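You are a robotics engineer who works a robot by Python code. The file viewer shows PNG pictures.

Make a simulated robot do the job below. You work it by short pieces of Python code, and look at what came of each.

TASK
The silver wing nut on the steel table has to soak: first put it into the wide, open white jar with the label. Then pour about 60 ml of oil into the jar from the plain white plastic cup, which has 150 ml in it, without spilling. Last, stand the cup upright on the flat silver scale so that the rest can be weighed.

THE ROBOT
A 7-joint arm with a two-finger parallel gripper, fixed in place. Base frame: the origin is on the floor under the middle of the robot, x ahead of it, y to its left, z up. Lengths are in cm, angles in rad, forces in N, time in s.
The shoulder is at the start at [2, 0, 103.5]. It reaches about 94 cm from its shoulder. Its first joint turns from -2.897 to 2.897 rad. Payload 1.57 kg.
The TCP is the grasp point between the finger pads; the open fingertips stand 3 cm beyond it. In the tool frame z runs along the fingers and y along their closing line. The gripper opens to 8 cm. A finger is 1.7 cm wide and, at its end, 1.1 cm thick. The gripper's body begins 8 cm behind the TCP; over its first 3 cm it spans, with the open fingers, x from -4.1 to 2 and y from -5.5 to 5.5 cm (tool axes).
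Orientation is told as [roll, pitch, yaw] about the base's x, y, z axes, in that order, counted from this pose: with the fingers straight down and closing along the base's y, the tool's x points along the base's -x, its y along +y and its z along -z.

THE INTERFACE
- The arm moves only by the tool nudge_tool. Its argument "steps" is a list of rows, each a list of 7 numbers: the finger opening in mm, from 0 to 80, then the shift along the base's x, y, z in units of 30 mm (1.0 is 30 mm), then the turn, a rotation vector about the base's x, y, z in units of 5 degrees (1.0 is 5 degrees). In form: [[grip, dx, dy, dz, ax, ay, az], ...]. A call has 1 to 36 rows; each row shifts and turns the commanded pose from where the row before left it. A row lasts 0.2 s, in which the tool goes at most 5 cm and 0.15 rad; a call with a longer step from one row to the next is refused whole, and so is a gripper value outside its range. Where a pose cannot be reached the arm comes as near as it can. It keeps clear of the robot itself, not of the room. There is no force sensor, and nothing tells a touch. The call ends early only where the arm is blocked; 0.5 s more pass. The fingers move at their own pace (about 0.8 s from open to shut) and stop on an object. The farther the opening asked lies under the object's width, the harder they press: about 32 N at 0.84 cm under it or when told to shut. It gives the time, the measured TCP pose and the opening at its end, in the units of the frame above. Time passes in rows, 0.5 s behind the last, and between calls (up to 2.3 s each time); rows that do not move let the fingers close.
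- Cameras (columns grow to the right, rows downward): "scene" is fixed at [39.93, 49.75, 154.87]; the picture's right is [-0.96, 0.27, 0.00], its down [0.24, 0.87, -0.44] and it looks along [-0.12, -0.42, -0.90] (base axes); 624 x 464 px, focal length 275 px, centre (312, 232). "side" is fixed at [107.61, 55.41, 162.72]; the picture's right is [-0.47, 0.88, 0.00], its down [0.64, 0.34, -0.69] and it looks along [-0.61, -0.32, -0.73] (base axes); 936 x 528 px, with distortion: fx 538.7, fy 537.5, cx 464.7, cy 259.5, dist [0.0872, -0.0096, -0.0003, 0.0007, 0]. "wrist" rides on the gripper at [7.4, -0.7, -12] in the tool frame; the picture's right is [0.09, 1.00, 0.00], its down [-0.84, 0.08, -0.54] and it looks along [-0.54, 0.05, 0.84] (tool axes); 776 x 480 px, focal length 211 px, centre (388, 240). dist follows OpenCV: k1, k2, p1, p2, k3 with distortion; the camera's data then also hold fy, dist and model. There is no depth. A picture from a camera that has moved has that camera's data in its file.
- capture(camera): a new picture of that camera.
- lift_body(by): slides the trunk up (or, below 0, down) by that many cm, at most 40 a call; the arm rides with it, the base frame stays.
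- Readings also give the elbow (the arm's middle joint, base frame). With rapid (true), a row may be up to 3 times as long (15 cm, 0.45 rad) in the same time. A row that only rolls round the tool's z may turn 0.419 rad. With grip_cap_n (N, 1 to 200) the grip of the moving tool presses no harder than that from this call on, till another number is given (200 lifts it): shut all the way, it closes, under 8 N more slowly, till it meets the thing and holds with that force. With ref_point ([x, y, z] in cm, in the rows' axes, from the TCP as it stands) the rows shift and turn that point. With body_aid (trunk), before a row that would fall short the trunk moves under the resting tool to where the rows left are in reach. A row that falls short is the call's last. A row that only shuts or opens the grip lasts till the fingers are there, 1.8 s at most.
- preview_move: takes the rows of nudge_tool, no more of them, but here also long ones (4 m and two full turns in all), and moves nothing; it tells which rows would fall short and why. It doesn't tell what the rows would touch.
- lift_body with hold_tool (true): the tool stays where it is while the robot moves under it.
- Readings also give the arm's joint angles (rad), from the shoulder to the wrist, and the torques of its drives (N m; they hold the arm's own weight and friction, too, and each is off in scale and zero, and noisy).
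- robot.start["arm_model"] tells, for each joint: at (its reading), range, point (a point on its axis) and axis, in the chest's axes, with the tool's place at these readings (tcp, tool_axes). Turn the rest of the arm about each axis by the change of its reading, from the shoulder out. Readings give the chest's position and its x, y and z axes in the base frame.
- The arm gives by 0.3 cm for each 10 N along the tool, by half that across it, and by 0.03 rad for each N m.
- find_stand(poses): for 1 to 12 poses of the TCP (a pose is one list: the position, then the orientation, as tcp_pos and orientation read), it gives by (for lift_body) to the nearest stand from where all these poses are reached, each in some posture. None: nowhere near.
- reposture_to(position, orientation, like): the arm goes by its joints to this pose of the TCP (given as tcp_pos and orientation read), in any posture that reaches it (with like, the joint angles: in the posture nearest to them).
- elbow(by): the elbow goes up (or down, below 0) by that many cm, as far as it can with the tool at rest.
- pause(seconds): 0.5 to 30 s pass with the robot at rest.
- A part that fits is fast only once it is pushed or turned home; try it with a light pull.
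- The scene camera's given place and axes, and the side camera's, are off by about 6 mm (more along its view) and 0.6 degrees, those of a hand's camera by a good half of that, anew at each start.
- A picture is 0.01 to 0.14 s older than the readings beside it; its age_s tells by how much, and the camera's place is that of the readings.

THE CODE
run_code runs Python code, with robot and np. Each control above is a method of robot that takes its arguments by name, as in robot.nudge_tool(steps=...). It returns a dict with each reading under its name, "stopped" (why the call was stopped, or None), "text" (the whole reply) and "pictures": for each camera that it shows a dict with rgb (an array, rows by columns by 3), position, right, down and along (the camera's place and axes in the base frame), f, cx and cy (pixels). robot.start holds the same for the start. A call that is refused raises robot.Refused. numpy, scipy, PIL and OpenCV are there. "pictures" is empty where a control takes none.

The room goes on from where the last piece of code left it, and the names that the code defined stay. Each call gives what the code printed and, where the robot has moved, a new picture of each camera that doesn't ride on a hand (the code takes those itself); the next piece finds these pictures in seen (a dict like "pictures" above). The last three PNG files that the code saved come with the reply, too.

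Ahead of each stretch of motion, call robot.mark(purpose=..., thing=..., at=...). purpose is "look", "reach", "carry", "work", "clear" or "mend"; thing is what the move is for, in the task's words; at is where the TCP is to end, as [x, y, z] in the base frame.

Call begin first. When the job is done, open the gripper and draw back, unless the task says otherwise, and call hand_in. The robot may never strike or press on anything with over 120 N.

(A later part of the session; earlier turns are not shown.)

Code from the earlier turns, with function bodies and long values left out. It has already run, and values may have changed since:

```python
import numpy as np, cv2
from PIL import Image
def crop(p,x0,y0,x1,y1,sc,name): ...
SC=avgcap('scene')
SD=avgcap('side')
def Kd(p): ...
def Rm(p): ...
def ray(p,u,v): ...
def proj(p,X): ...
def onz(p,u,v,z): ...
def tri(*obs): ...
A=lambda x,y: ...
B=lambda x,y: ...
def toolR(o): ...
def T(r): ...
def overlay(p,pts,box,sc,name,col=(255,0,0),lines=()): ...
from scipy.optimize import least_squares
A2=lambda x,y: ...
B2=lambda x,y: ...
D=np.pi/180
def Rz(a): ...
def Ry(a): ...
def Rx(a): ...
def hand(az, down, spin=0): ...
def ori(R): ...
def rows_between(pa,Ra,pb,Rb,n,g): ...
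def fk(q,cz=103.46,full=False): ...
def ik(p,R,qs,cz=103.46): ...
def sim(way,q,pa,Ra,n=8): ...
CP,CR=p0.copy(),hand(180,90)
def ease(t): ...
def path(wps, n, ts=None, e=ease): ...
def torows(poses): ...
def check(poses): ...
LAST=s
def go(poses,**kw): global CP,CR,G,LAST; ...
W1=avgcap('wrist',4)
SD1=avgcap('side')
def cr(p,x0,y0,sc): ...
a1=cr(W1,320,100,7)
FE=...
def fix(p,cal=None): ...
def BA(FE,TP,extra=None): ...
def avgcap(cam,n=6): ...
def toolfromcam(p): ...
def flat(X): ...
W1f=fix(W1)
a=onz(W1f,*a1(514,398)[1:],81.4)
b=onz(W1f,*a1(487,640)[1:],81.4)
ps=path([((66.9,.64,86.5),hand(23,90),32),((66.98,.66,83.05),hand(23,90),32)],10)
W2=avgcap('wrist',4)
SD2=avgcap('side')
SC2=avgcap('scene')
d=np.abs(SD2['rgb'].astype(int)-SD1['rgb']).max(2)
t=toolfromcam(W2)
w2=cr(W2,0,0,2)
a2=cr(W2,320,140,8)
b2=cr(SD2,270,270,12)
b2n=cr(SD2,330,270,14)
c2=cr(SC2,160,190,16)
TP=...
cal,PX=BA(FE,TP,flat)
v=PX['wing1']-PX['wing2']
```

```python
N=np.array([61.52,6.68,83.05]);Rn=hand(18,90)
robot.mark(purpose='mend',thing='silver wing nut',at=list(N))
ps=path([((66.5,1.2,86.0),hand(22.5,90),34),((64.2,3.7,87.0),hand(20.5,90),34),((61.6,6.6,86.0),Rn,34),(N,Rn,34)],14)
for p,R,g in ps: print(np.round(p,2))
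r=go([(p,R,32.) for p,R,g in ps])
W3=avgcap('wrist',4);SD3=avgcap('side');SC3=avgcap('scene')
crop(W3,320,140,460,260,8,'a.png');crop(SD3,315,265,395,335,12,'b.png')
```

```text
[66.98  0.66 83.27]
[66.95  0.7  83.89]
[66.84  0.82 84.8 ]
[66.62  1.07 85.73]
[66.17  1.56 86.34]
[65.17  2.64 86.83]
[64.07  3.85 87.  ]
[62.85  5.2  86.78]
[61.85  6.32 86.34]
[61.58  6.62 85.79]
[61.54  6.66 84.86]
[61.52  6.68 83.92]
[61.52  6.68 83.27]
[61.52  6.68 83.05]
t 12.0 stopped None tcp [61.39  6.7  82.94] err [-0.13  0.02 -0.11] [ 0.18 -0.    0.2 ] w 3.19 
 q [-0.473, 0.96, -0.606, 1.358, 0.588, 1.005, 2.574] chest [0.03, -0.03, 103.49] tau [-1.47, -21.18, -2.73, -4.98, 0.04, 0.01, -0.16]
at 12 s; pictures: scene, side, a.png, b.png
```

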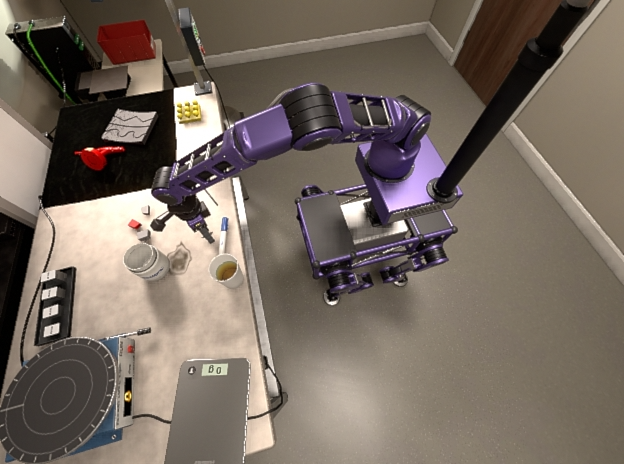

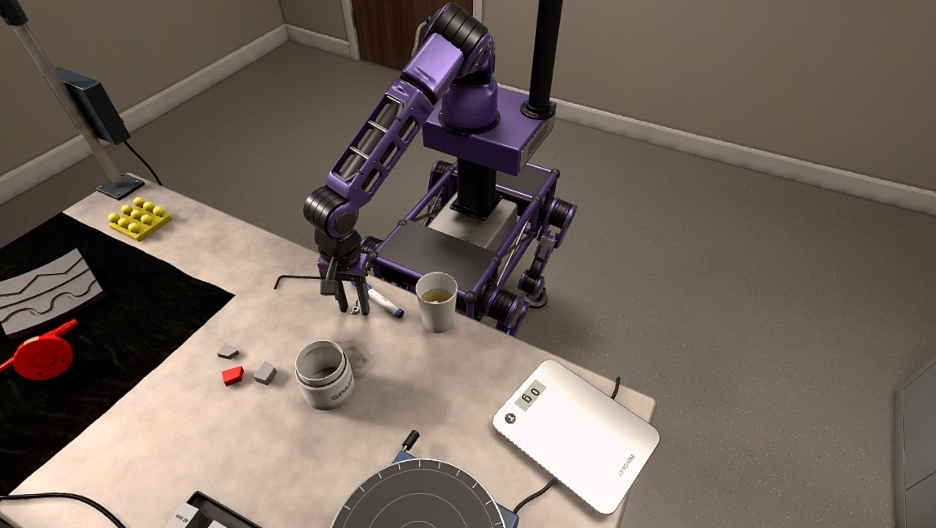

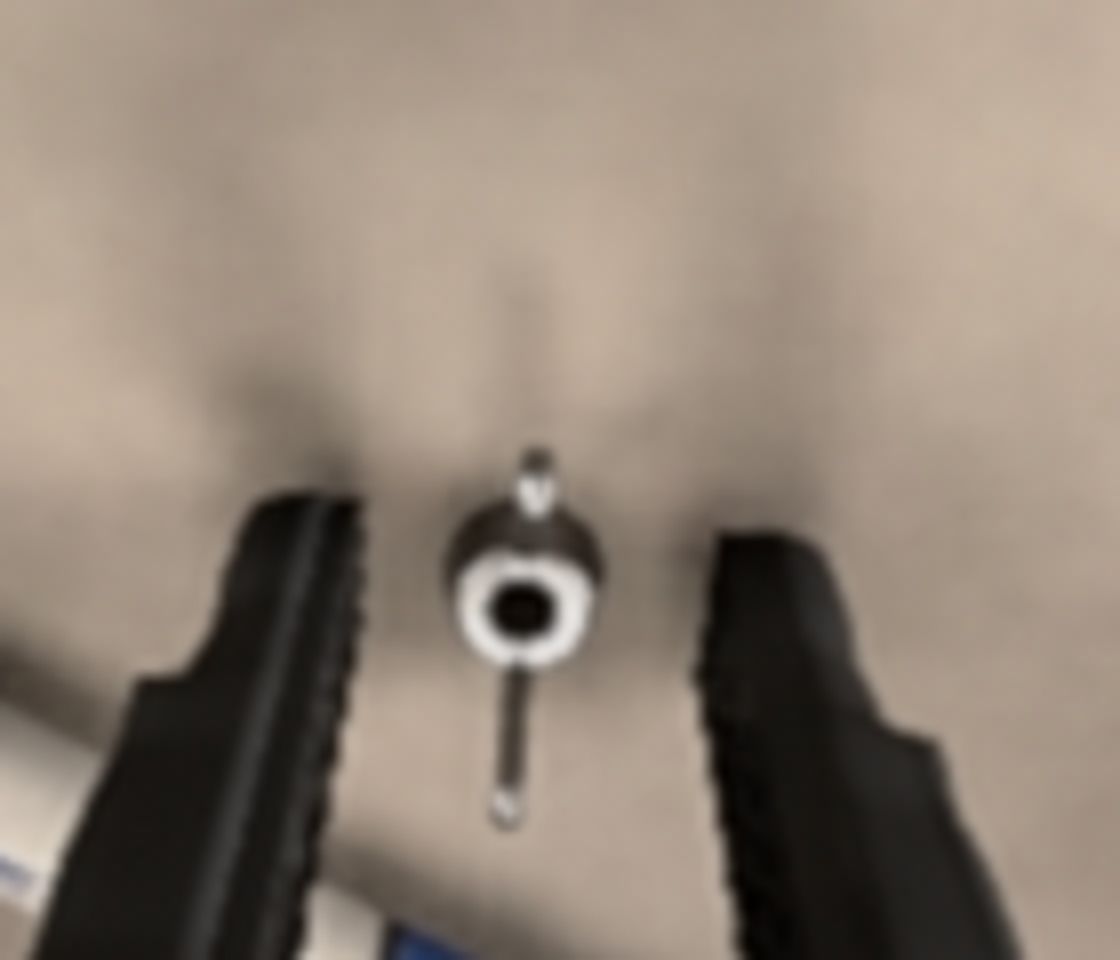

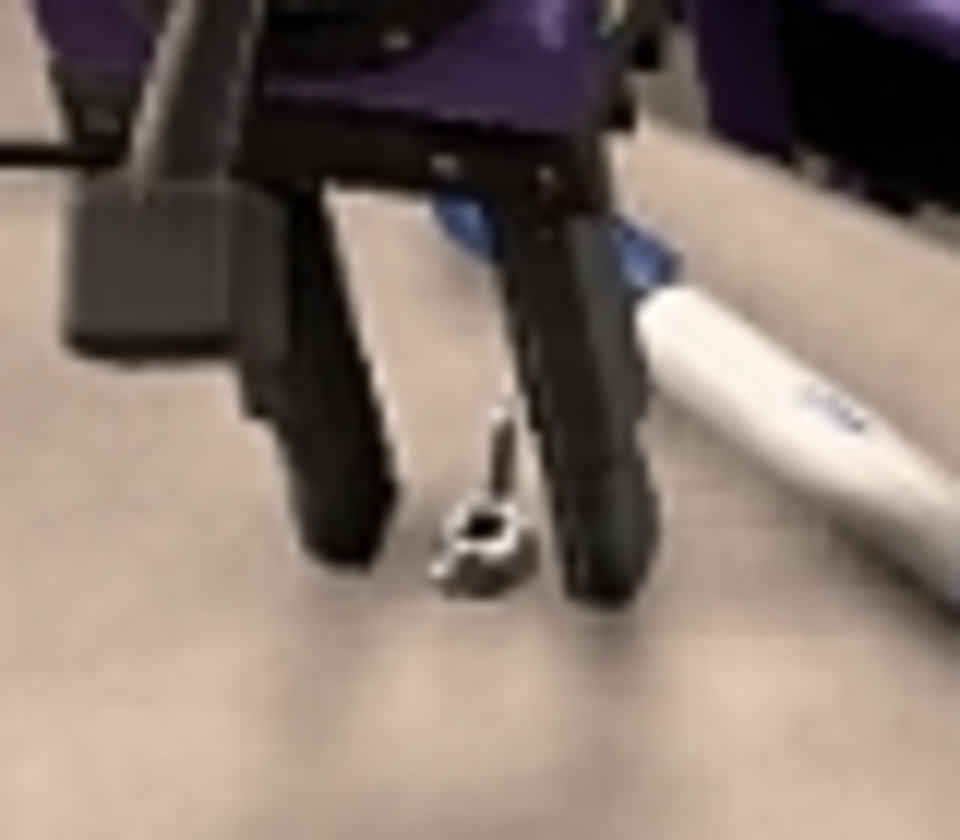

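```python
from scipy.ndimage import map_coordinates, gaussian_filter
def circ(c,r,n=90,Rc=np.eye(3),a0=0,a1=360):
    a=np.linspace(a0,a1,n)*D;return np.array(c)+(np.c_[r*np.cos(a),r*np.sin(a),0*a])@Rc.T
def fitcirc(obs,x0):
    def f(x):
        e=[]
        for p,u,v in obs:
            q=proj(p,circ(x[:3],x[3],720));d=q-[u,v];i=np.argmin((d**2).sum(1));t=q[(i+1)%719]-q[i-1];t/=np.linalg.norm(t);e.append(d[i,0]*t[1]-d[i,1]*t[0])
        return e
    r=least_squares(f,x0,diff_step=1e-4);return r.x,np.round(r.fun,1)
def ridge(p,x,n=48,w=1.5):
    g=p['rgb'].astype(float).mean(2);q=proj(p,circ(x[:3],x[3],n+1));out=[]
    for i in range(n):
        t=q[i+1]-q[i-1 if i else n-1];t/=np.linalg.norm(t);nn=np.array([-t[1],t[0]]);ss=np.arange(-w-1,w+1.01,.1)
        prof=np.mean([map_coordinates(g,(q[i]+k*t+ss[:,None]*nn)[:,::-1].T,order=3,prefilter=False) for k in(-1,0,1)],0)
        rr=2*prof[10:-10]-prof[:-20]-prof[20:];j=np.argmax(rr)
        if 0<j<len(rr)-1 and rr[j]>6: out.append((p,*(q[i]+ss[10+j]*nn)))
    return out
SDf,SCf=fix(SD),fix(SC)
Bf=cr(SDf,200,250,5);Af=cr(SCf,100,170,6)
J,e=fitcirc([Bf(*q) for q in[(620,452),(478,575),(563,648),(716,520),(520,490),(690,475),(685,605),(495,625)]]+[Af(*q) for q in[(255,440),(143,540),(205,598),(318,495),(175,470),(290,565)]],[76.8,12.8,89,3.5]);print(J,e)
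C,e=fitcirc([Bf(*q) for q in[(1185,110),(1080,190),(1180,267),(1286,185),(1110,135)]]+[Af(*q) for q in[(755,502),(655,590),(725,668),(828,575)]],[56,22,90,3.6]);print(C,e)
for it in range(2):
    J,e=fitcirc(ridge(SDf,J)+ridge(SCf,J),J);C,e2=fitcirc(ridge(SDf,C)+ridge(SCf,C),C)
print('jar',J,e.std(),'cup',C,e2.std())
TZ=79.8
overlay(SDf,[],(285,330,375,420),11,'a.png',lines=[circ(J[:3],J[3]),circ([J[0],J[1],TZ],4.1),circ([J[0],J[1],J[2]-2.2],4.1)])
overlay(SDf,[],(405,262,470,340),13,'b.png',lines=[circ(C[:3],C[3]),circ([C[0],C[1],TZ],2.8)])
overlay(fix(W1),[],(0,110,220,270),6,'c.png',lines=[circ(C[:3],C[3]),circ([C[0],C[1],TZ],2.8)])
```

```text
[77.05132769 12.80396883 89.06672726  3.68684079] [-0.  -0.2 -0.6  0.1 -0.2  0.   0.2  0.7 -0.1 -0.2 -0.3 -0.2  0.4  0.3]
[55.90106472 21.92249477 90.01626036  3.62604369] [-0.  -0.1  0.2  0.3 -0.1  0.5 -0.  -0.4 -0.3]
jar [77.09651745 12.82024487 89.2367275   3.6339927 ] 0.2621691036123229 cup [55.95157513 21.88463101 89.9700525   3.5590474 ] 0.3129423951917243
at 12 s; pictures: a.png, b.png, c.png
```

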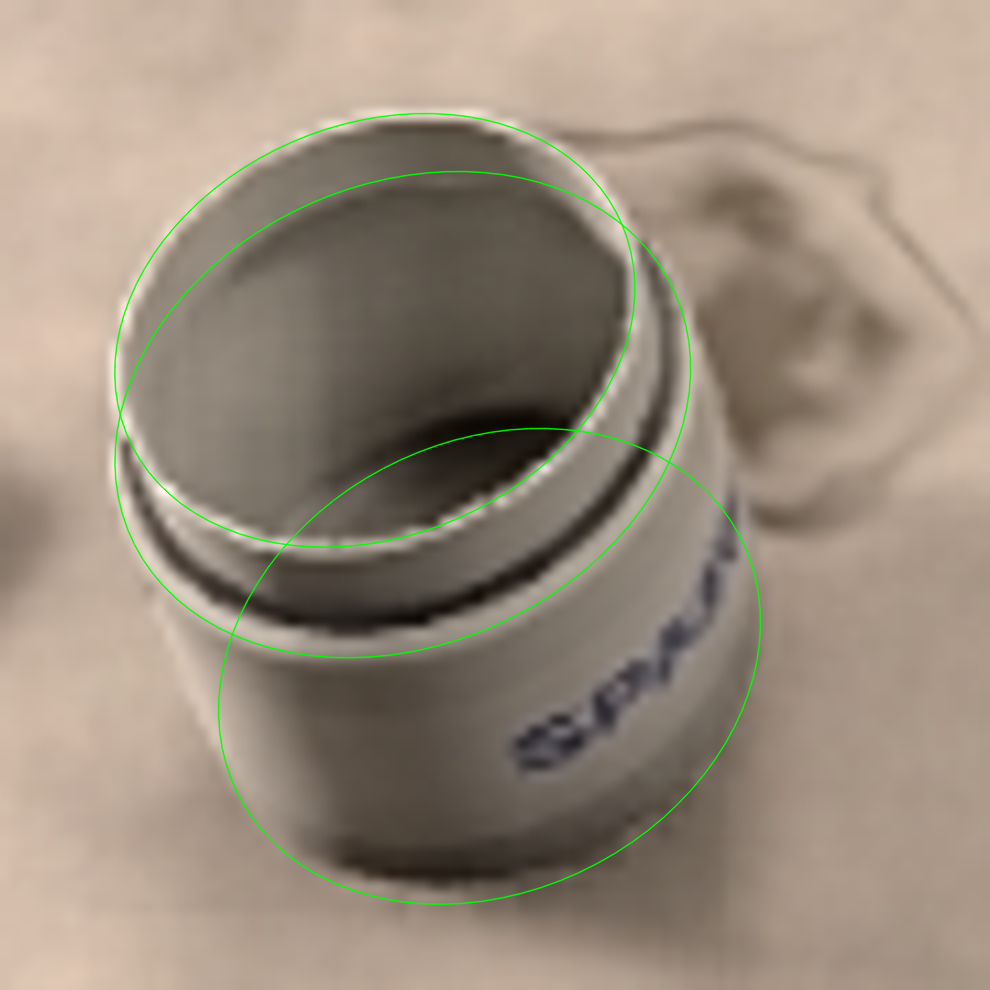

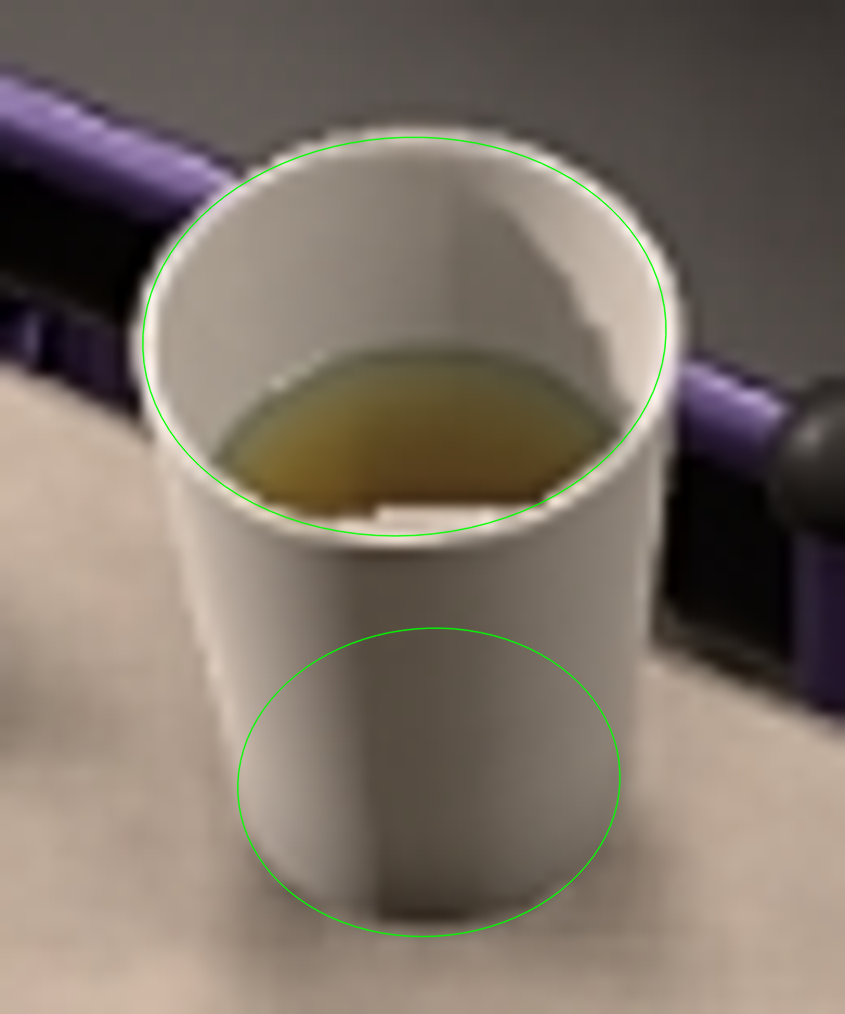

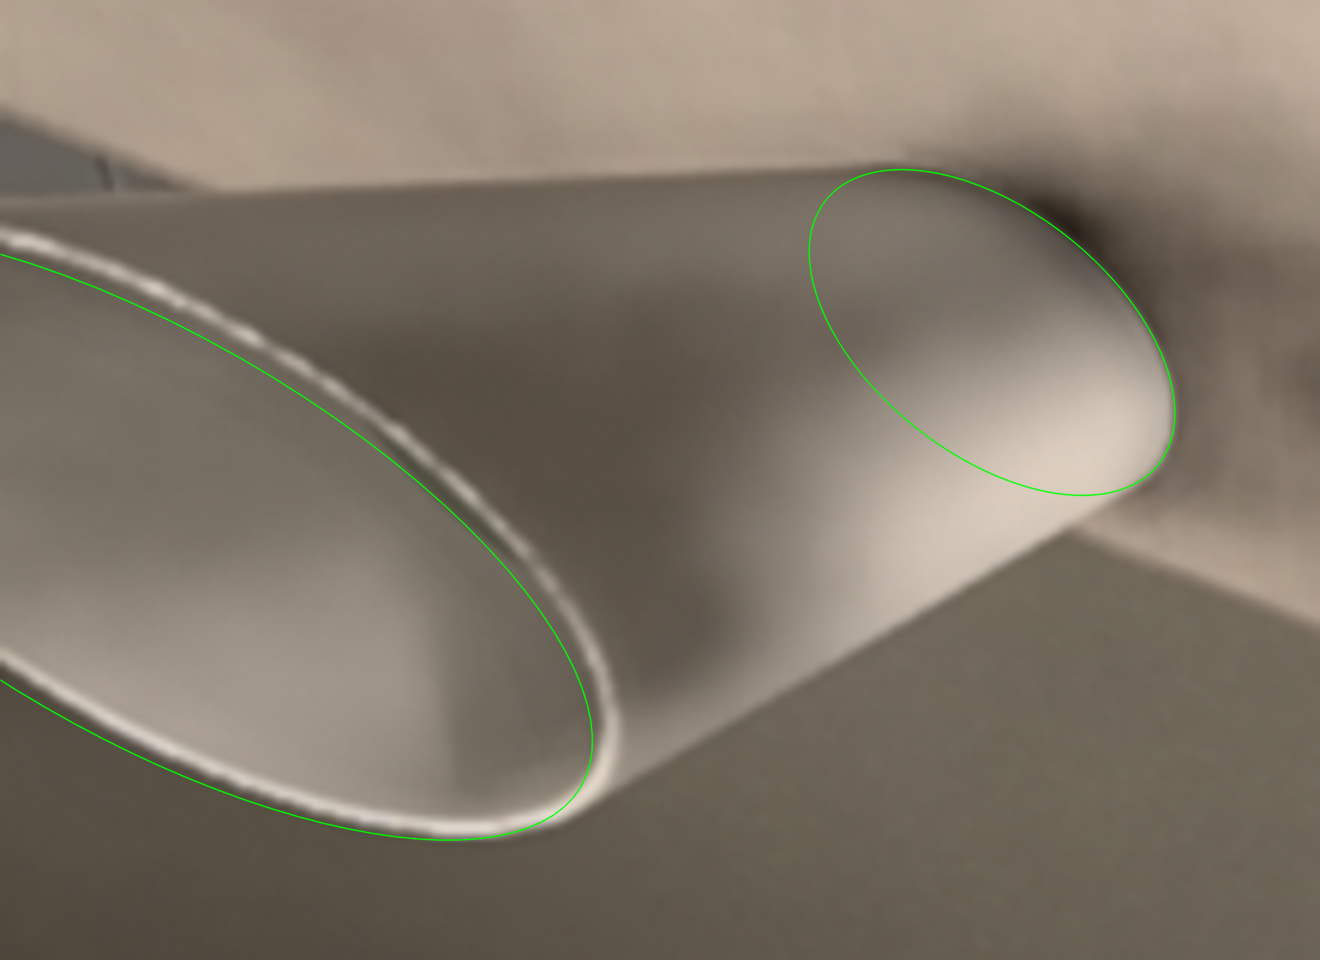

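```python
t=toolfromcam(W3)
for p in (W3,SD3,SC3): p['tool']=t
def intool(p,u,v,ax,val):
    o,r=ray(fix(p),u,v);pt,R=p['tool'];o=R.T@(o-pt);r=R.T@r;return o+r*(val-o[ax])/r[ax]
w3=cr(W3,0,0,2);a3=cr(W3,320,140,8)
for q in [a3(255,510),a3(190,678),a3(135,683),a3(65,850),a3(30,958),a3(820,550),a3(880,725),a3(938,745),a3(1022,958),w2(610,600),w2(940,628)]: print(np.round(intool(*q,0,.8),2))
print('side outline')
for q in [c2(512,648),c2(570,605),c2(462,478),c2(465,445),c2(390,362),c2(290,425)]: print(np.round(intool(*q,1,-3.0),2))
for dn in (80,77,74,70):
    Rj=hand(10,dn,-20);tip=np.array([77.1,12.8,89.2])
    wp=[((61.5,6.7,92),hand(18,90),0),(tip-Rj[:,2]*7,Rj,0),(tip+Rj[:,2]*2.5,Rj,0)]
    print(dn,np.round(Rj[:,0],2));check(path(wp,24));sim([w[:2] for w in wp],np.array(LAST['joint angles']),CP,CR)
```

```text
[ 0.8  -2.56  2.56]
[ 0.8  -2.61 -0.54]
[ 0.8  -2.99 -0.68]
[ 0.8  -3.   -2.82]
[ 0.8  -2.95 -3.9 ]
[0.8  2.58 2.71]
[ 0.8   2.6  -0.45]
[ 0.8   3.   -0.68]
[ 0.8   3.02 -3.25]
[ 0.8  -3.04 -6.26]
[ 0.8   3.07 -6.48]
side outline
[ 0.55 -3.    2.51]
[-0.77 -3.    2.28]
[-0.71 -3.   -2.78]
[-1.11 -3.   -3.56]
[-1.01 -3.   -6.6 ]
[ 0.92 -3.   -6.47]
80 [ 0.97 -0.18  0.16]
max step cm 3.11 rad 0.073 would fall short: row 14, 15, 16, 17 (row 14: joint 7 at its end (1 is at the shoulder); short by 1.7 cm and 0.052 rad; no clear posture reaches the last pose from here; it does with the tool turned by [0.297, -0.436, 0.035] rad about the base axes; with body_aid the robot looks for a place from which the rows are in reach)
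[61.5  6.7 92. ] [-0.5   0.84 -0.66  1.3   0.52  1.17  2.62] 0.0 elbow [ 28.  12. 125.]
[75.9 12.6 96.1] [-0.53  1.36 -1.59  0.76  1.57  1.5   3.  ] 3.17 elbow [ 34.  15. 111.]
[77.5 12.9 86.7] [-0.51  1.46 -1.48  0.73  1.57  1.35  3.  ] 3.24 elbow [ 35.  14. 107.]
77 [ 0.96 -0.18  0.21]
max step cm 3.06 rad 0.076 would fall short: row 14, 15, 16, 17, 19 (row 14: joint 7 at its end (1 is at the shoulder); short by 0.7 cm and 0.017 rad; no clear posture reaches the last pose from here; it does with the tool turned by [0.297, -0.436, 0.052] rad about the base axes; with body_aid the robot looks for a place from which the rows are in reach)
[61.5  6.7 92. ] [-0.5   0.84 -0.66  1.3   0.52  1.17  2.62] 0.0 elbow [ 28.  12. 125.]
[75.5 12.5 96. ] [-0.56  1.36 -1.59  0.8   1.57  1.47  3.  ] 2.32 elbow [ 34.  16. 111.]
[77.7 12.9 86.8] [-0.52  1.46 -1.46  0.76  1.57  1.31  3.  ] 2.63 elbow [ 35.  15. 107.]
74 [ 0.95 -0.18  0.26]
max step cm 3.00 rad 0.081 would fall short: row 15, 16, 17, 18 (row 15: joint 7 at its end (1 is at the shoulder); short by 1.5 cm and 0.07 rad; another posture of the arm reaches the last pose; with body_aid the robot looks for a place from which the rows are in reach)
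[61.5  6.7 92. ] [-0.5   0.84 -0.66  1.3   0.52  1.17  2.62] 0.0 elbow [ 28.  12. 125.]
[75.2 12.5 95.9] [-0.58  1.35 -1.58  0.84  1.57  1.44  3.  ] 1.49 elbow [ 33.  16. 111.]
[77.8 12.9 86.8] [-0.54  1.45 -1.45  0.78  1.57  1.27  3.  ] 2.02 elbow [ 35.  15. 107.]
70 [ 0.93 -0.18  0.32]
max step cm 2.93 rad 0.087 would fall short: row 16, 17, 18, 20 (row 16: joint 7 at its end (1 is at the shoulder); short by 1.0 cm and 0.035 rad; another posture of the arm reaches the last pose; with body_aid the robot looks for a place from which the rows are in reach)
[61.5  6.7 92. ] [-0.5   0.84 -0.66  1.3   0.52  1.17  2.62] 0.0 elbow [ 28.  12. 125.]
[74.7 12.4 95.8] [-0.62  1.35 -1.58  0.91  1.57  1.39  3.  ] 0.41 elbow [ 33.  18. 111.]
[77.9 12.9 86.9] [-0.56  1.45 -1.43  0.81  1.57  1.21  3.  ] 1.22 elbow [ 34.  16. 107.]
at 12 s; pictures: scene, side
```

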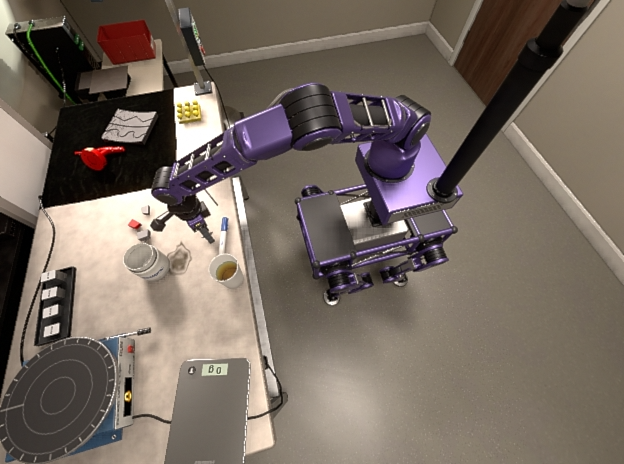

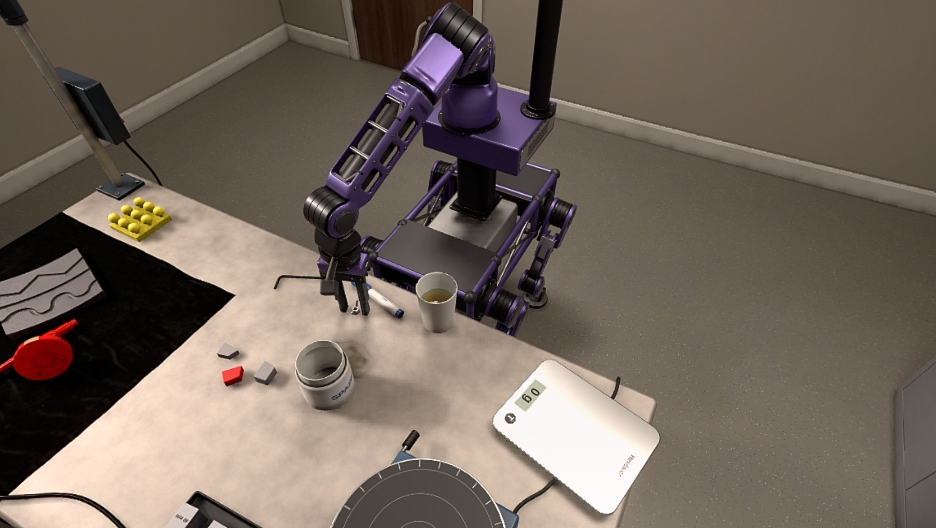

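```python
import io,contextlib
for dn in (78,75,72):
    Rj=hand(10,dn,15);m=np.array([76.9,12.8,89.2])
    wp=[((62.5,7,91.5),hand(18,88),0),((70,10.7,96.3),hand(12,dn+2,11),0),(m-Rj[:,2]*5.5,Rj,0),(m+Rj[:,2]*4,Rj,0)]
    print(dn,np.round(Rj[:,0],2));check(path(wp,24));sim([w[:2] for w in wp],np.array(LAST['joint angles']),CP,CR)
```

```text
78 [0.89 0.42 0.2 ]
max step cm 2.56 rad 0.038 would fall short: row 17, 19 (row 17: the arm is stretched; short by 1.4 cm and 0.0 rad; no clear posture reaches the last pose from here; it does with the tool turned by [0.209, -0.471, 0.035] rad about the base axes; with body_aid the robot looks for a place from which the rows are in reach)
[62.5  7.  91.5] [-0.49  0.86 -0.66  1.29  0.54  1.13  2.62] 0.0 elbow [ 29.  12. 125.]
[70.  10.7 96.3] [-0.43  0.95 -0.63  0.94  0.57  1.22  2.65] 0.0 elbow [ 31.  11. 122.]
[75.8 12.6 94.6] [-0.23  1.3  -0.6   0.22  0.59  1.45  2.81] 0.0 elbow [ 37.   6. 110.]
[77.7 12.9 85.3] [-0.23  1.44 -0.68  0.2   0.69  1.31  2.81] 0.58 elbow [ 38.   6. 105.]
75 [0.87 0.42 0.25]
max step cm 2.54 rad 0.048 every row is in reach
[62.5  7.  91.5] [-0.49  0.86 -0.66  1.29  0.54  1.13  2.62] 0.0 elbow [ 29.  12. 125.]
[70.  10.7 96.3] [-0.45  0.92 -0.63  1.02  0.58  1.13  2.62] 0.0 elbow [ 30.  11. 123.]
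[75.5 12.6 94.5] [-0.34  1.14 -0.61  0.61  0.59  1.23  2.7 ] 0.0 elbow [ 35.   9. 116.]
[77.9 13.  85.3] [-0.25  1.4  -0.59  0.3   0.61  1.23  2.78] 0.0 elbow [ 37.   7. 107.]
72 [0.86 0.41 0.3 ]
max step cm 2.52 rad 0.059 every row is in reach
[62.5  7.  91.5] [-0.49  0.86 -0.66  1.29  0.54  1.13  2.62] 0.0 elbow [ 29.  12. 125.]
[70.  10.7 96.3] [-0.47  0.88 -0.63  1.1   0.59  1.04  2.59] 0.0 elbow [ 29.  11. 124.]
[75.2 12.5 94.4] [-0.39  1.07 -0.61  0.78  0.6   1.11  2.65] 0.0 elbow [ 33.  11. 118.]
[78.1 13.  85.4] [-0.32  1.3  -0.59  0.54  0.63  1.08  2.71] 0.0 elbow [ 36.   9. 110.]
at 12 s; pictures: scene, side
```

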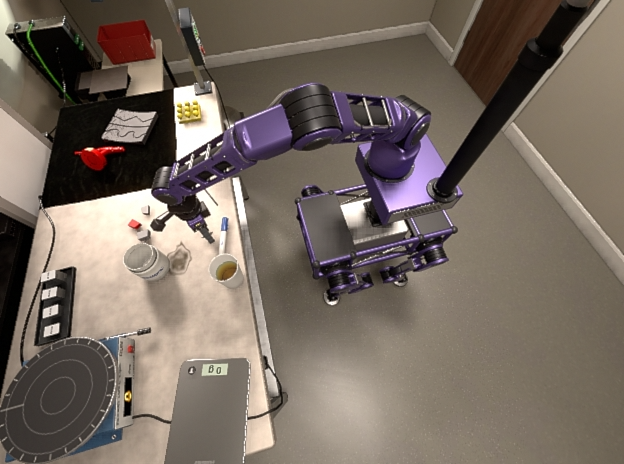

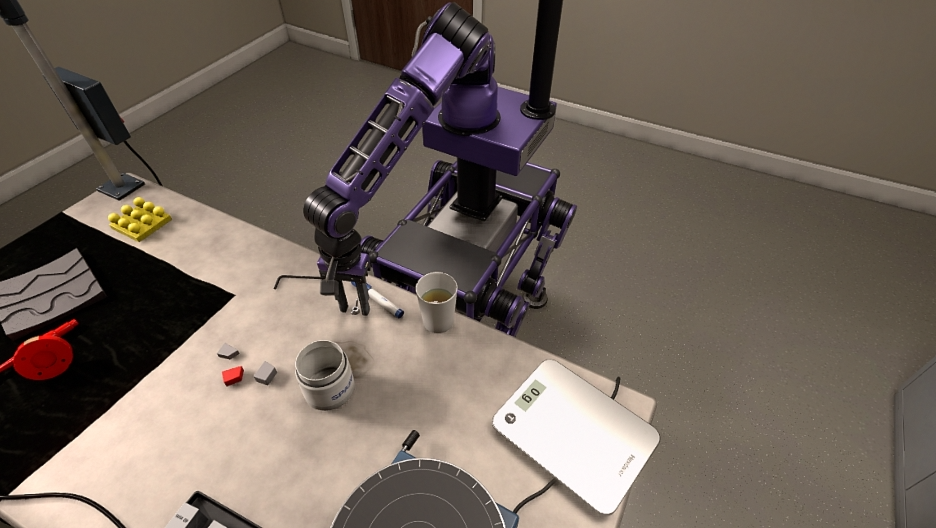

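```python
robot.mark(purpose='reach',thing='silver wing nut',at=list(map(float,CP)))
r=go([(CP,CR,0.)],grip_cap_n=15)
W4=avgcap('wrist',2);crop(W4,320,140,460,260,6,'a.png')
Rj=hand(10,72,15);m=np.array([76.9,12.8,89.2])
if 0.9<r['width']<1.7:
    robot.mark(purpose='carry',thing='silver wing nut',at=list(map(float,m+Rj[:,2]*4)))
    ps=path([((61.9,6.8,88),hand(18,90),0),((65.5,8.6,94.5),hand(14,82,6),0),((71.5,11.3,96.3),hand(11,75,13),0),(m-Rj[:,2]*5.5,Rj,0)],17)
    r=go(ps)
    W5=avgcap('wrist',4);SD5=avgcap('side');SC5=avgcap('scene')
    overlay(fix(W5),[],(260,100,520,320),5,'b.png',lines=[circ(J[:3],J[3])])
    overlay(fix(SD5),[],(265,280,385,420),7,'c.png',lines=[circ(J[:3],J[3])])
```

```text
t 13.9 stopped None tcp [61.38  6.72 82.94] err [-0.14  0.04 -0.11] [ 0.18 -0.    0.2 ] w 1.2 
 q [-0.473, 0.96, -0.606, 1.358, 0.588, 1.005, 2.574] chest [0.03, -0.03, 103.49] tau [-0.57, -21.15, -3.04, -5.26, 0.01, 0.04, -0.17]
t 17.7 stopped None tcp [75.23 12.59 94.42] err [ 0.    0.09 -0.01] [-0.03  0.18 -0.13] w 1.2 
 q [-0.384, 1.07, -0.6, 0.768, 0.592, 1.108, 2.66] chest [0.03, -0.03, 103.49] tau [-1.19, -24.59, -1.83, -6.24, 0.11, -0.38, -0.17]
at 18 s; pictures: scene, side, a.png, b.png, c.png
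```

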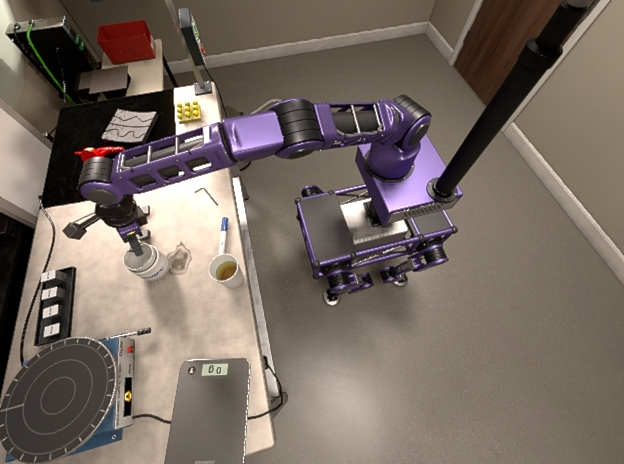

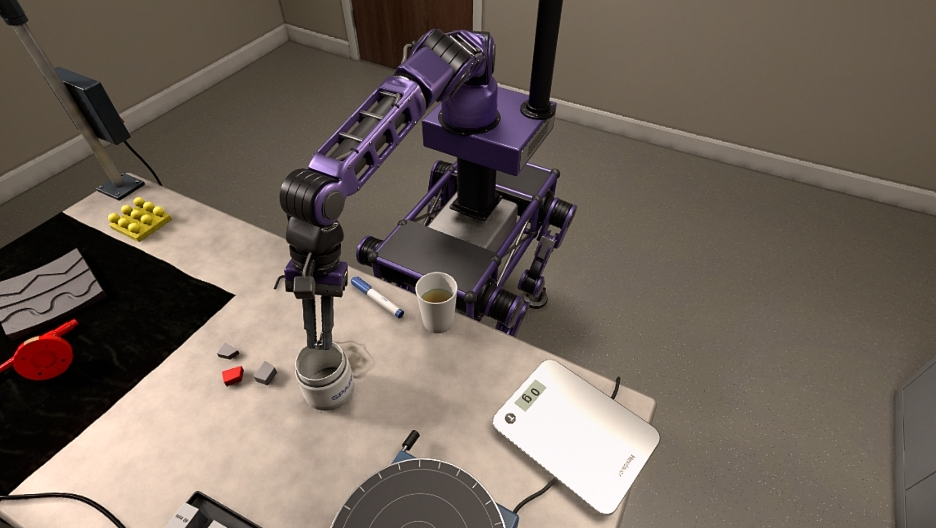

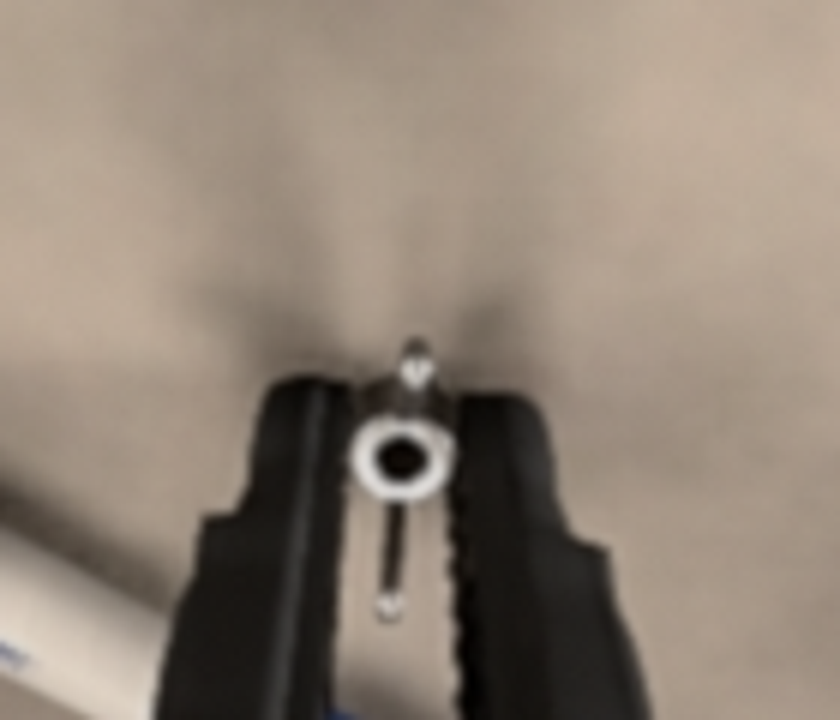

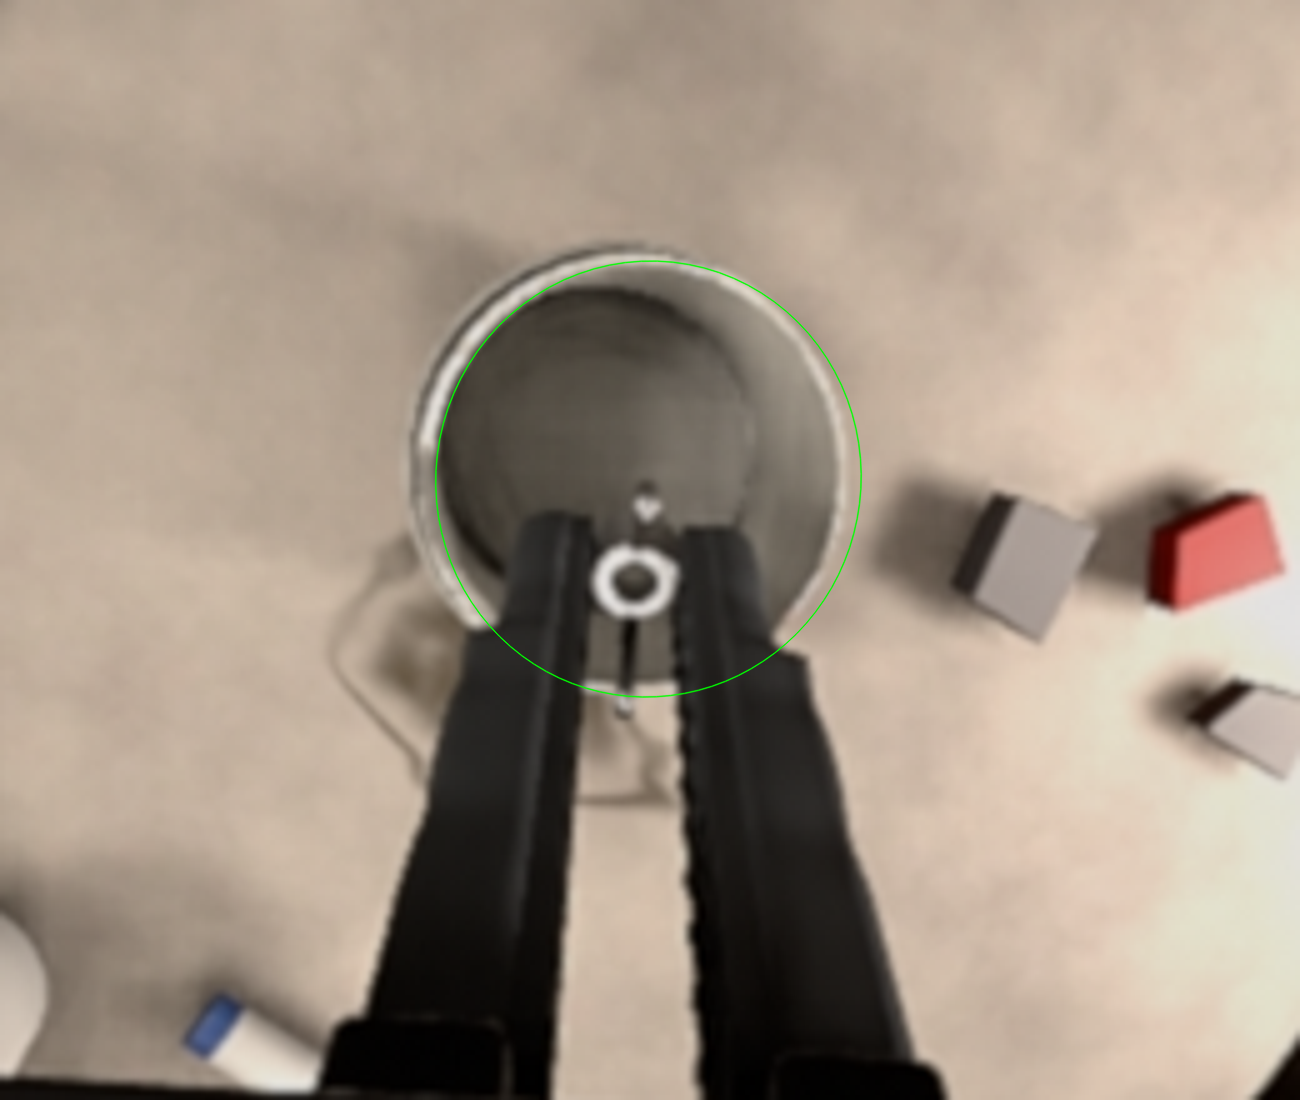

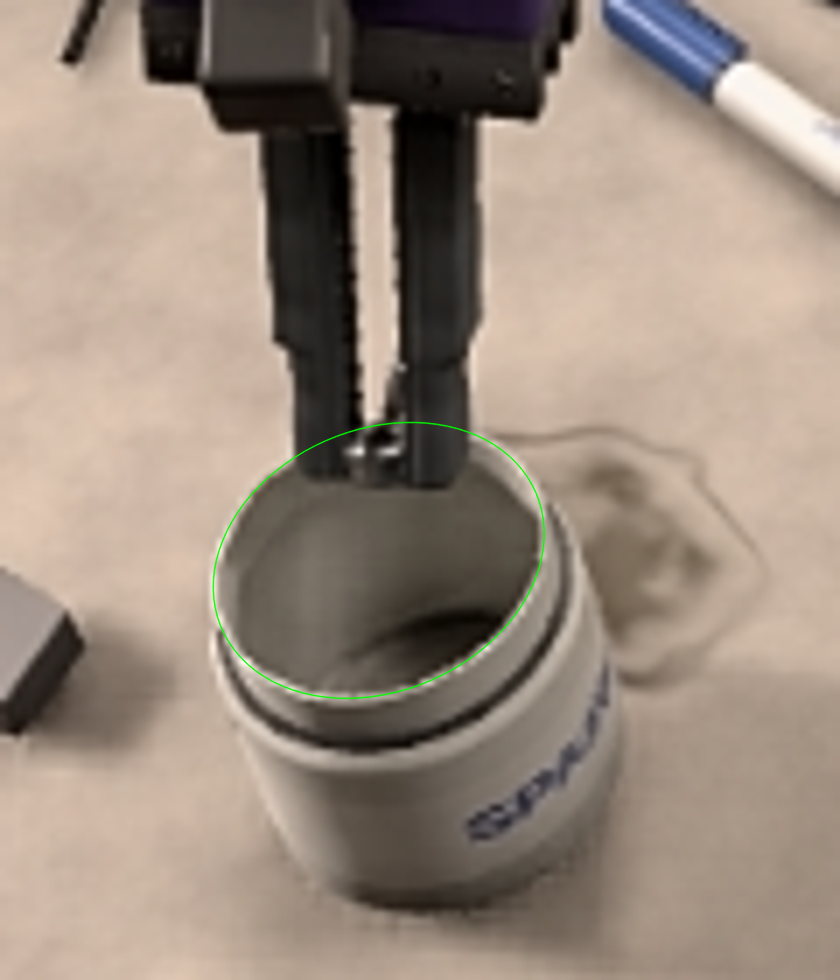

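```python
W5f=fix(W5);b5=cr(W5f,260,100,5)
ob=[b5(*q) for q in[(640,258),(843,470),(428,440),(630,687),(770,305),(500,305),(815,580),(455,585)]]
J2,e=fitcirc(ob*6+ridge(SDf,J)+ridge(SCf,J),J);print(J2,e[:8])
Jw,e=fitcirc(ob,J);print(Jw,e)
J=J2
m=np.array([J[0]-.25,J[1],J[2]])
tgt=m+Rj[:,2]*4.1;print(tgt)
robot.mark(purpose='carry',thing='silver wing nut',at=list(map(float,tgt)))
ps=path([(m-Rj[:,2]*3,Rj,0),(tgt,Rj,0)],10);check(ps)
r=go(ps)
W6=avgcap('wrist',2);crop(W6,220,60,560,360,4,'a.png')
if r['stopped'] is None and np.linalg.norm(T(r)[0]-CP)<.5:
    robot.mark(purpose='clear',thing='silver wing nut',at=list(map(float,tgt)))
    r=go([(CP,CR,21.)])
    W7=avgcap('wrist',2);crop(W7,220,60,560,360,4,'b.png')
```

```text
[77.09475564 13.05270197 89.38550047  3.56602187] [-0.3 -1.1  0.1 -0.5 -0.2  0.6 -0.8  0.1]
[  -61.69577022  -941.33955352 -6989.55890731  1397.58156873] [-0.3 -0.2 -0.2  0.1  0.2  0.3  0.1  0. ]
[78.0924772  13.27270895 85.48616876]
max step cm 1.46 rad 0.000 every row is in reach
t 20.3 stopped None tcp [78.09 13.37 85.51] err [-0.    0.1   0.02] [ 0.02  0.08 -0.25] w 1.2 
 q [-0.314, 1.3, -0.571, 0.532, 0.606, 1.08, 2.723] chest [0.03, -0.03, 103.49] tau [-0.01, -25.06, -1.37, -6.13, -0.04, -0.2, -0.11]
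t 20.8 stopped None tcp [78.09 13.35 85.5 ] err [-0.    0.08  0.01] [ 0.02  0.08 -0.25] w 2.08 
 q [-0.314, 1.3, -0.571, 0.532, 0.606, 1.08, 2.723] chest [0.03, -0.03, 103.49] tau [-0.92, -25.12, -1.02, -5.97, 0.01, -0.28, -0.17]
at 21 s; pictures: scene, side, a.png, b.png
```

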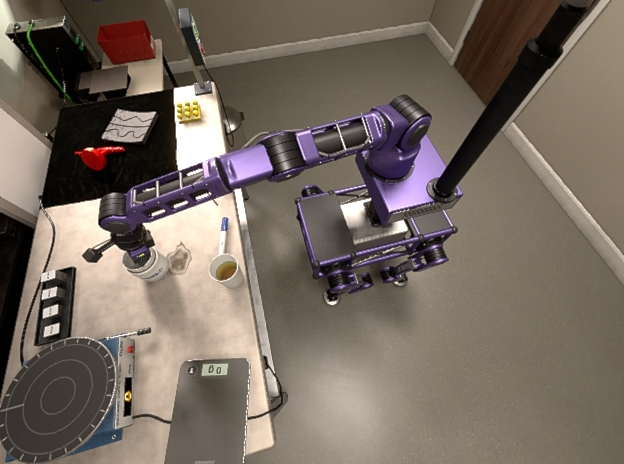

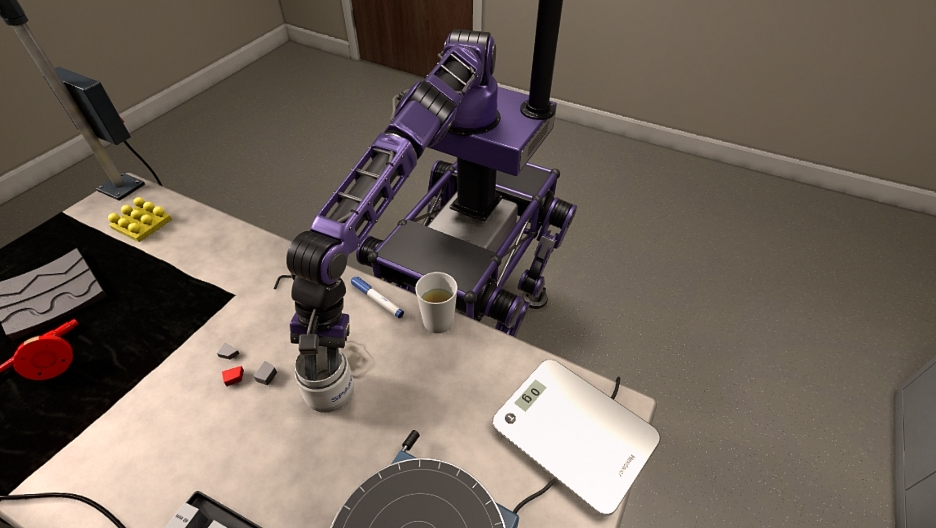

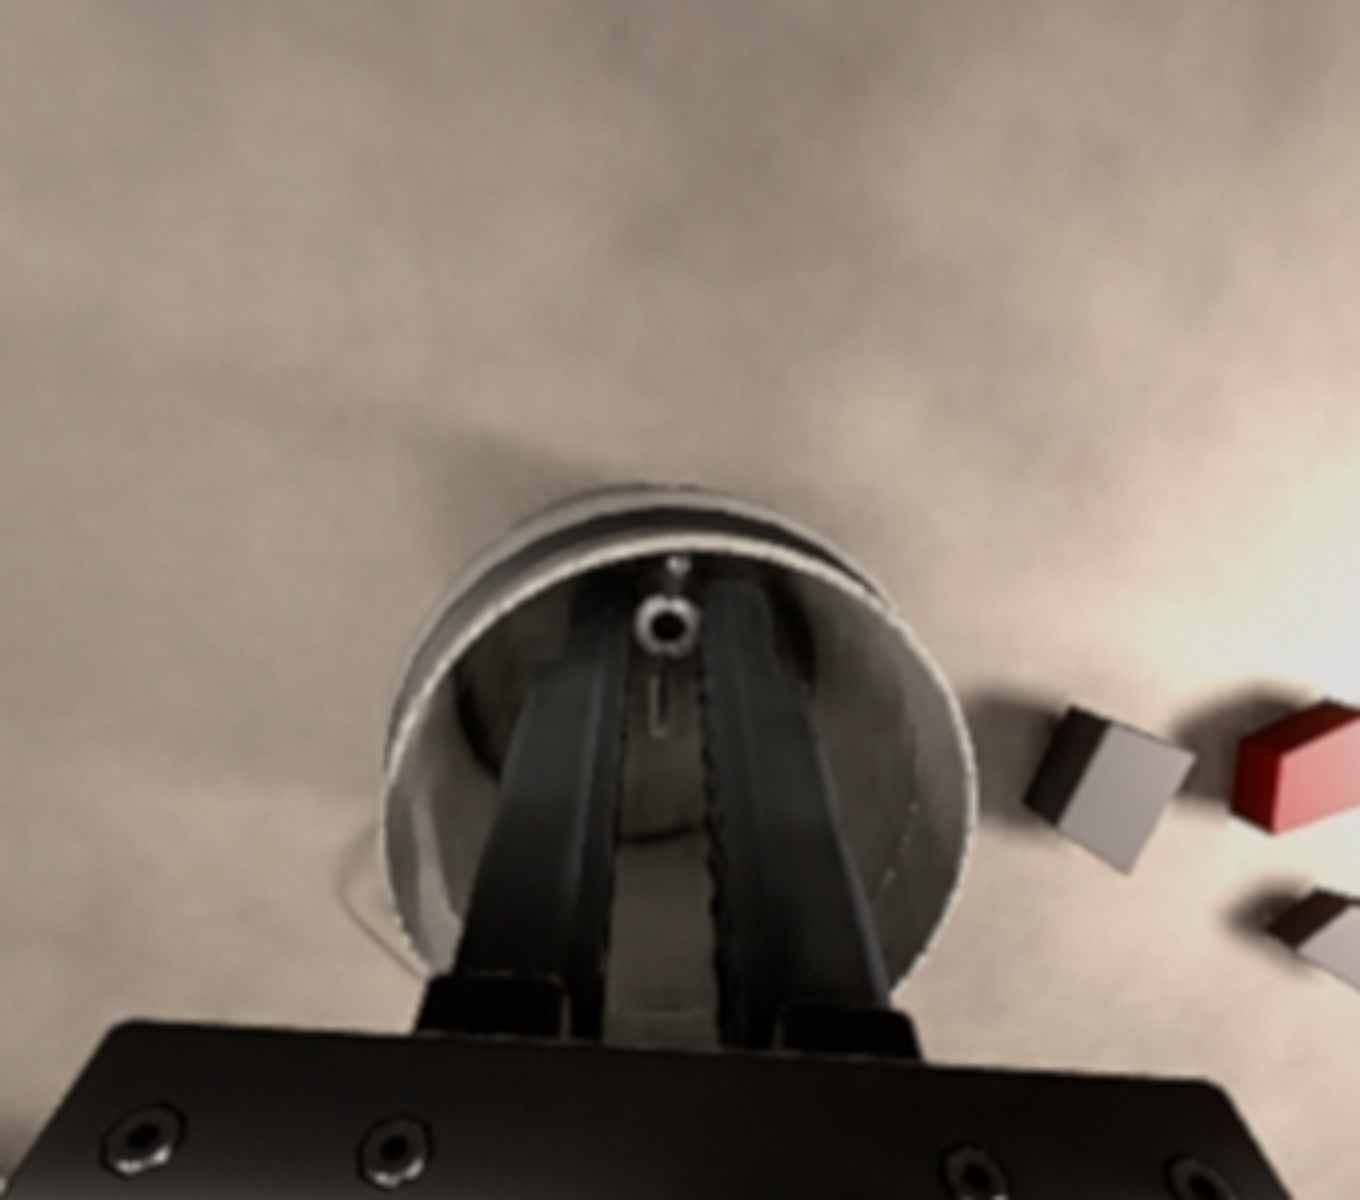

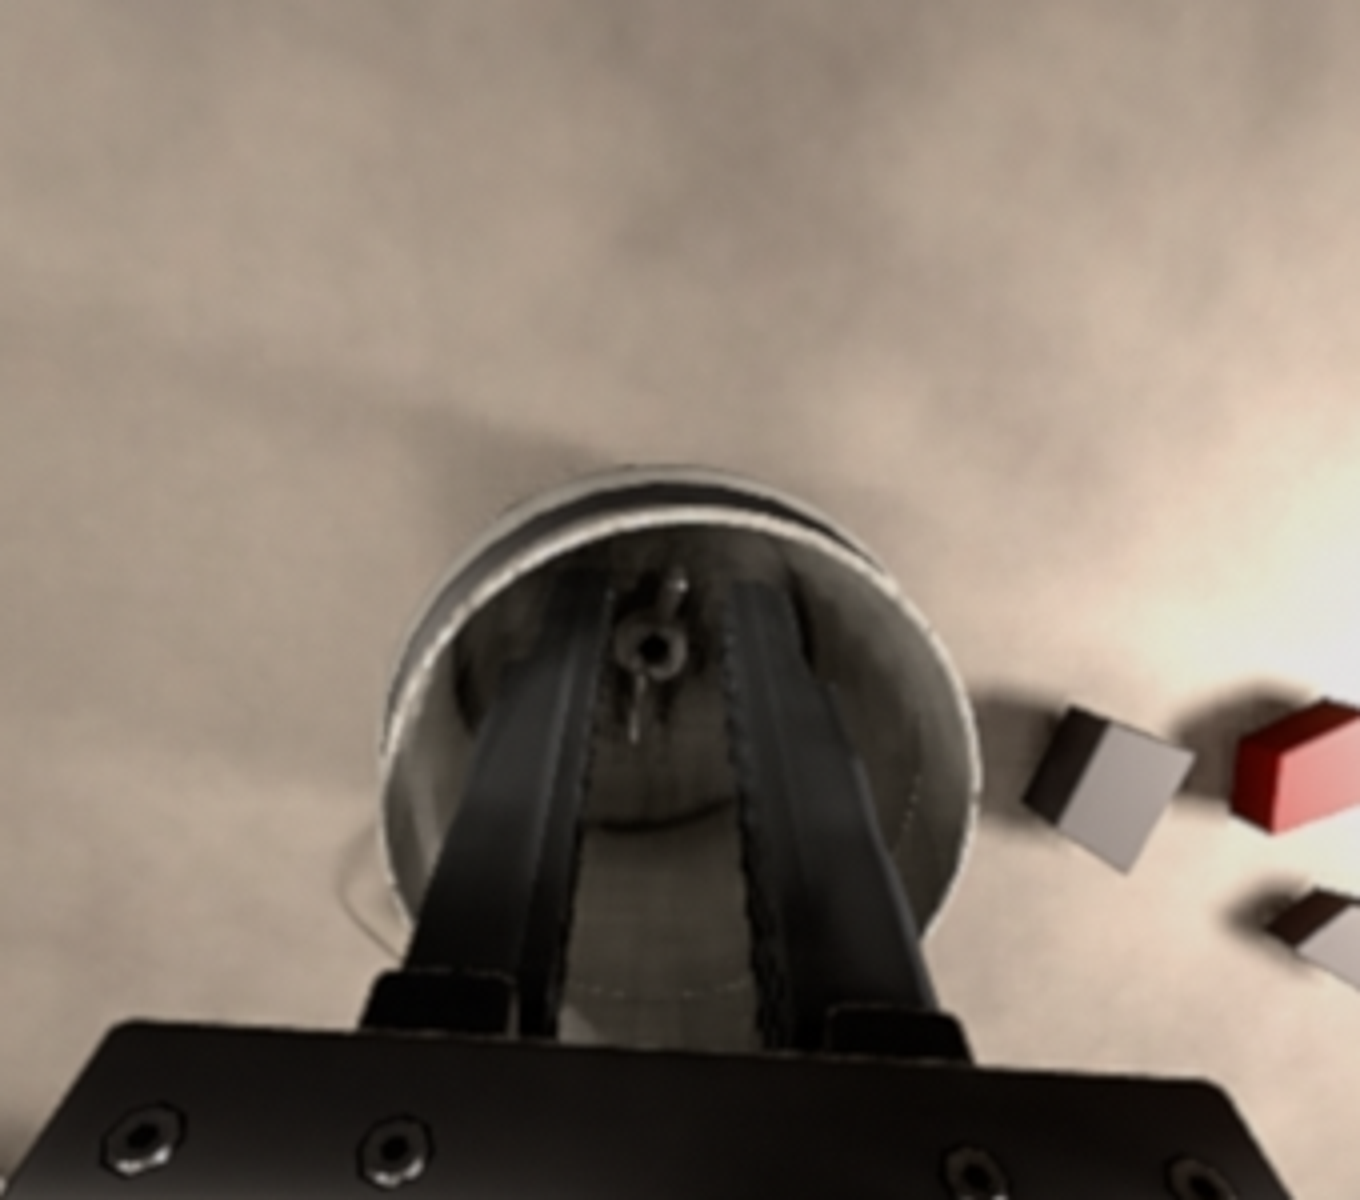

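```python
SD7=avgcap('side');SC7=avgcap('scene')
overlay(fix(W6),[],(290,160,490,340),5,'a.png',lines=[circ(J[:3],J[3])])
overlay(fix(W7),[],(290,160,490,340),5,'b.png',lines=[circ(J[:3],J[3])])
im=np.hstack([np.array(Image.fromarray(p['rgb']).crop((285,325,370,420)).resize((850,950),Image.BICUBIC)) for p in (SD5,SD7)]);Image.fromarray(im).save('c.png')
print(W6['position'],W7['position'])
```

```text
[80.34 16.41 99.12] [80.35 16.4  99.11]
at 21 s; pictures: a.png, b.png, c.png
```

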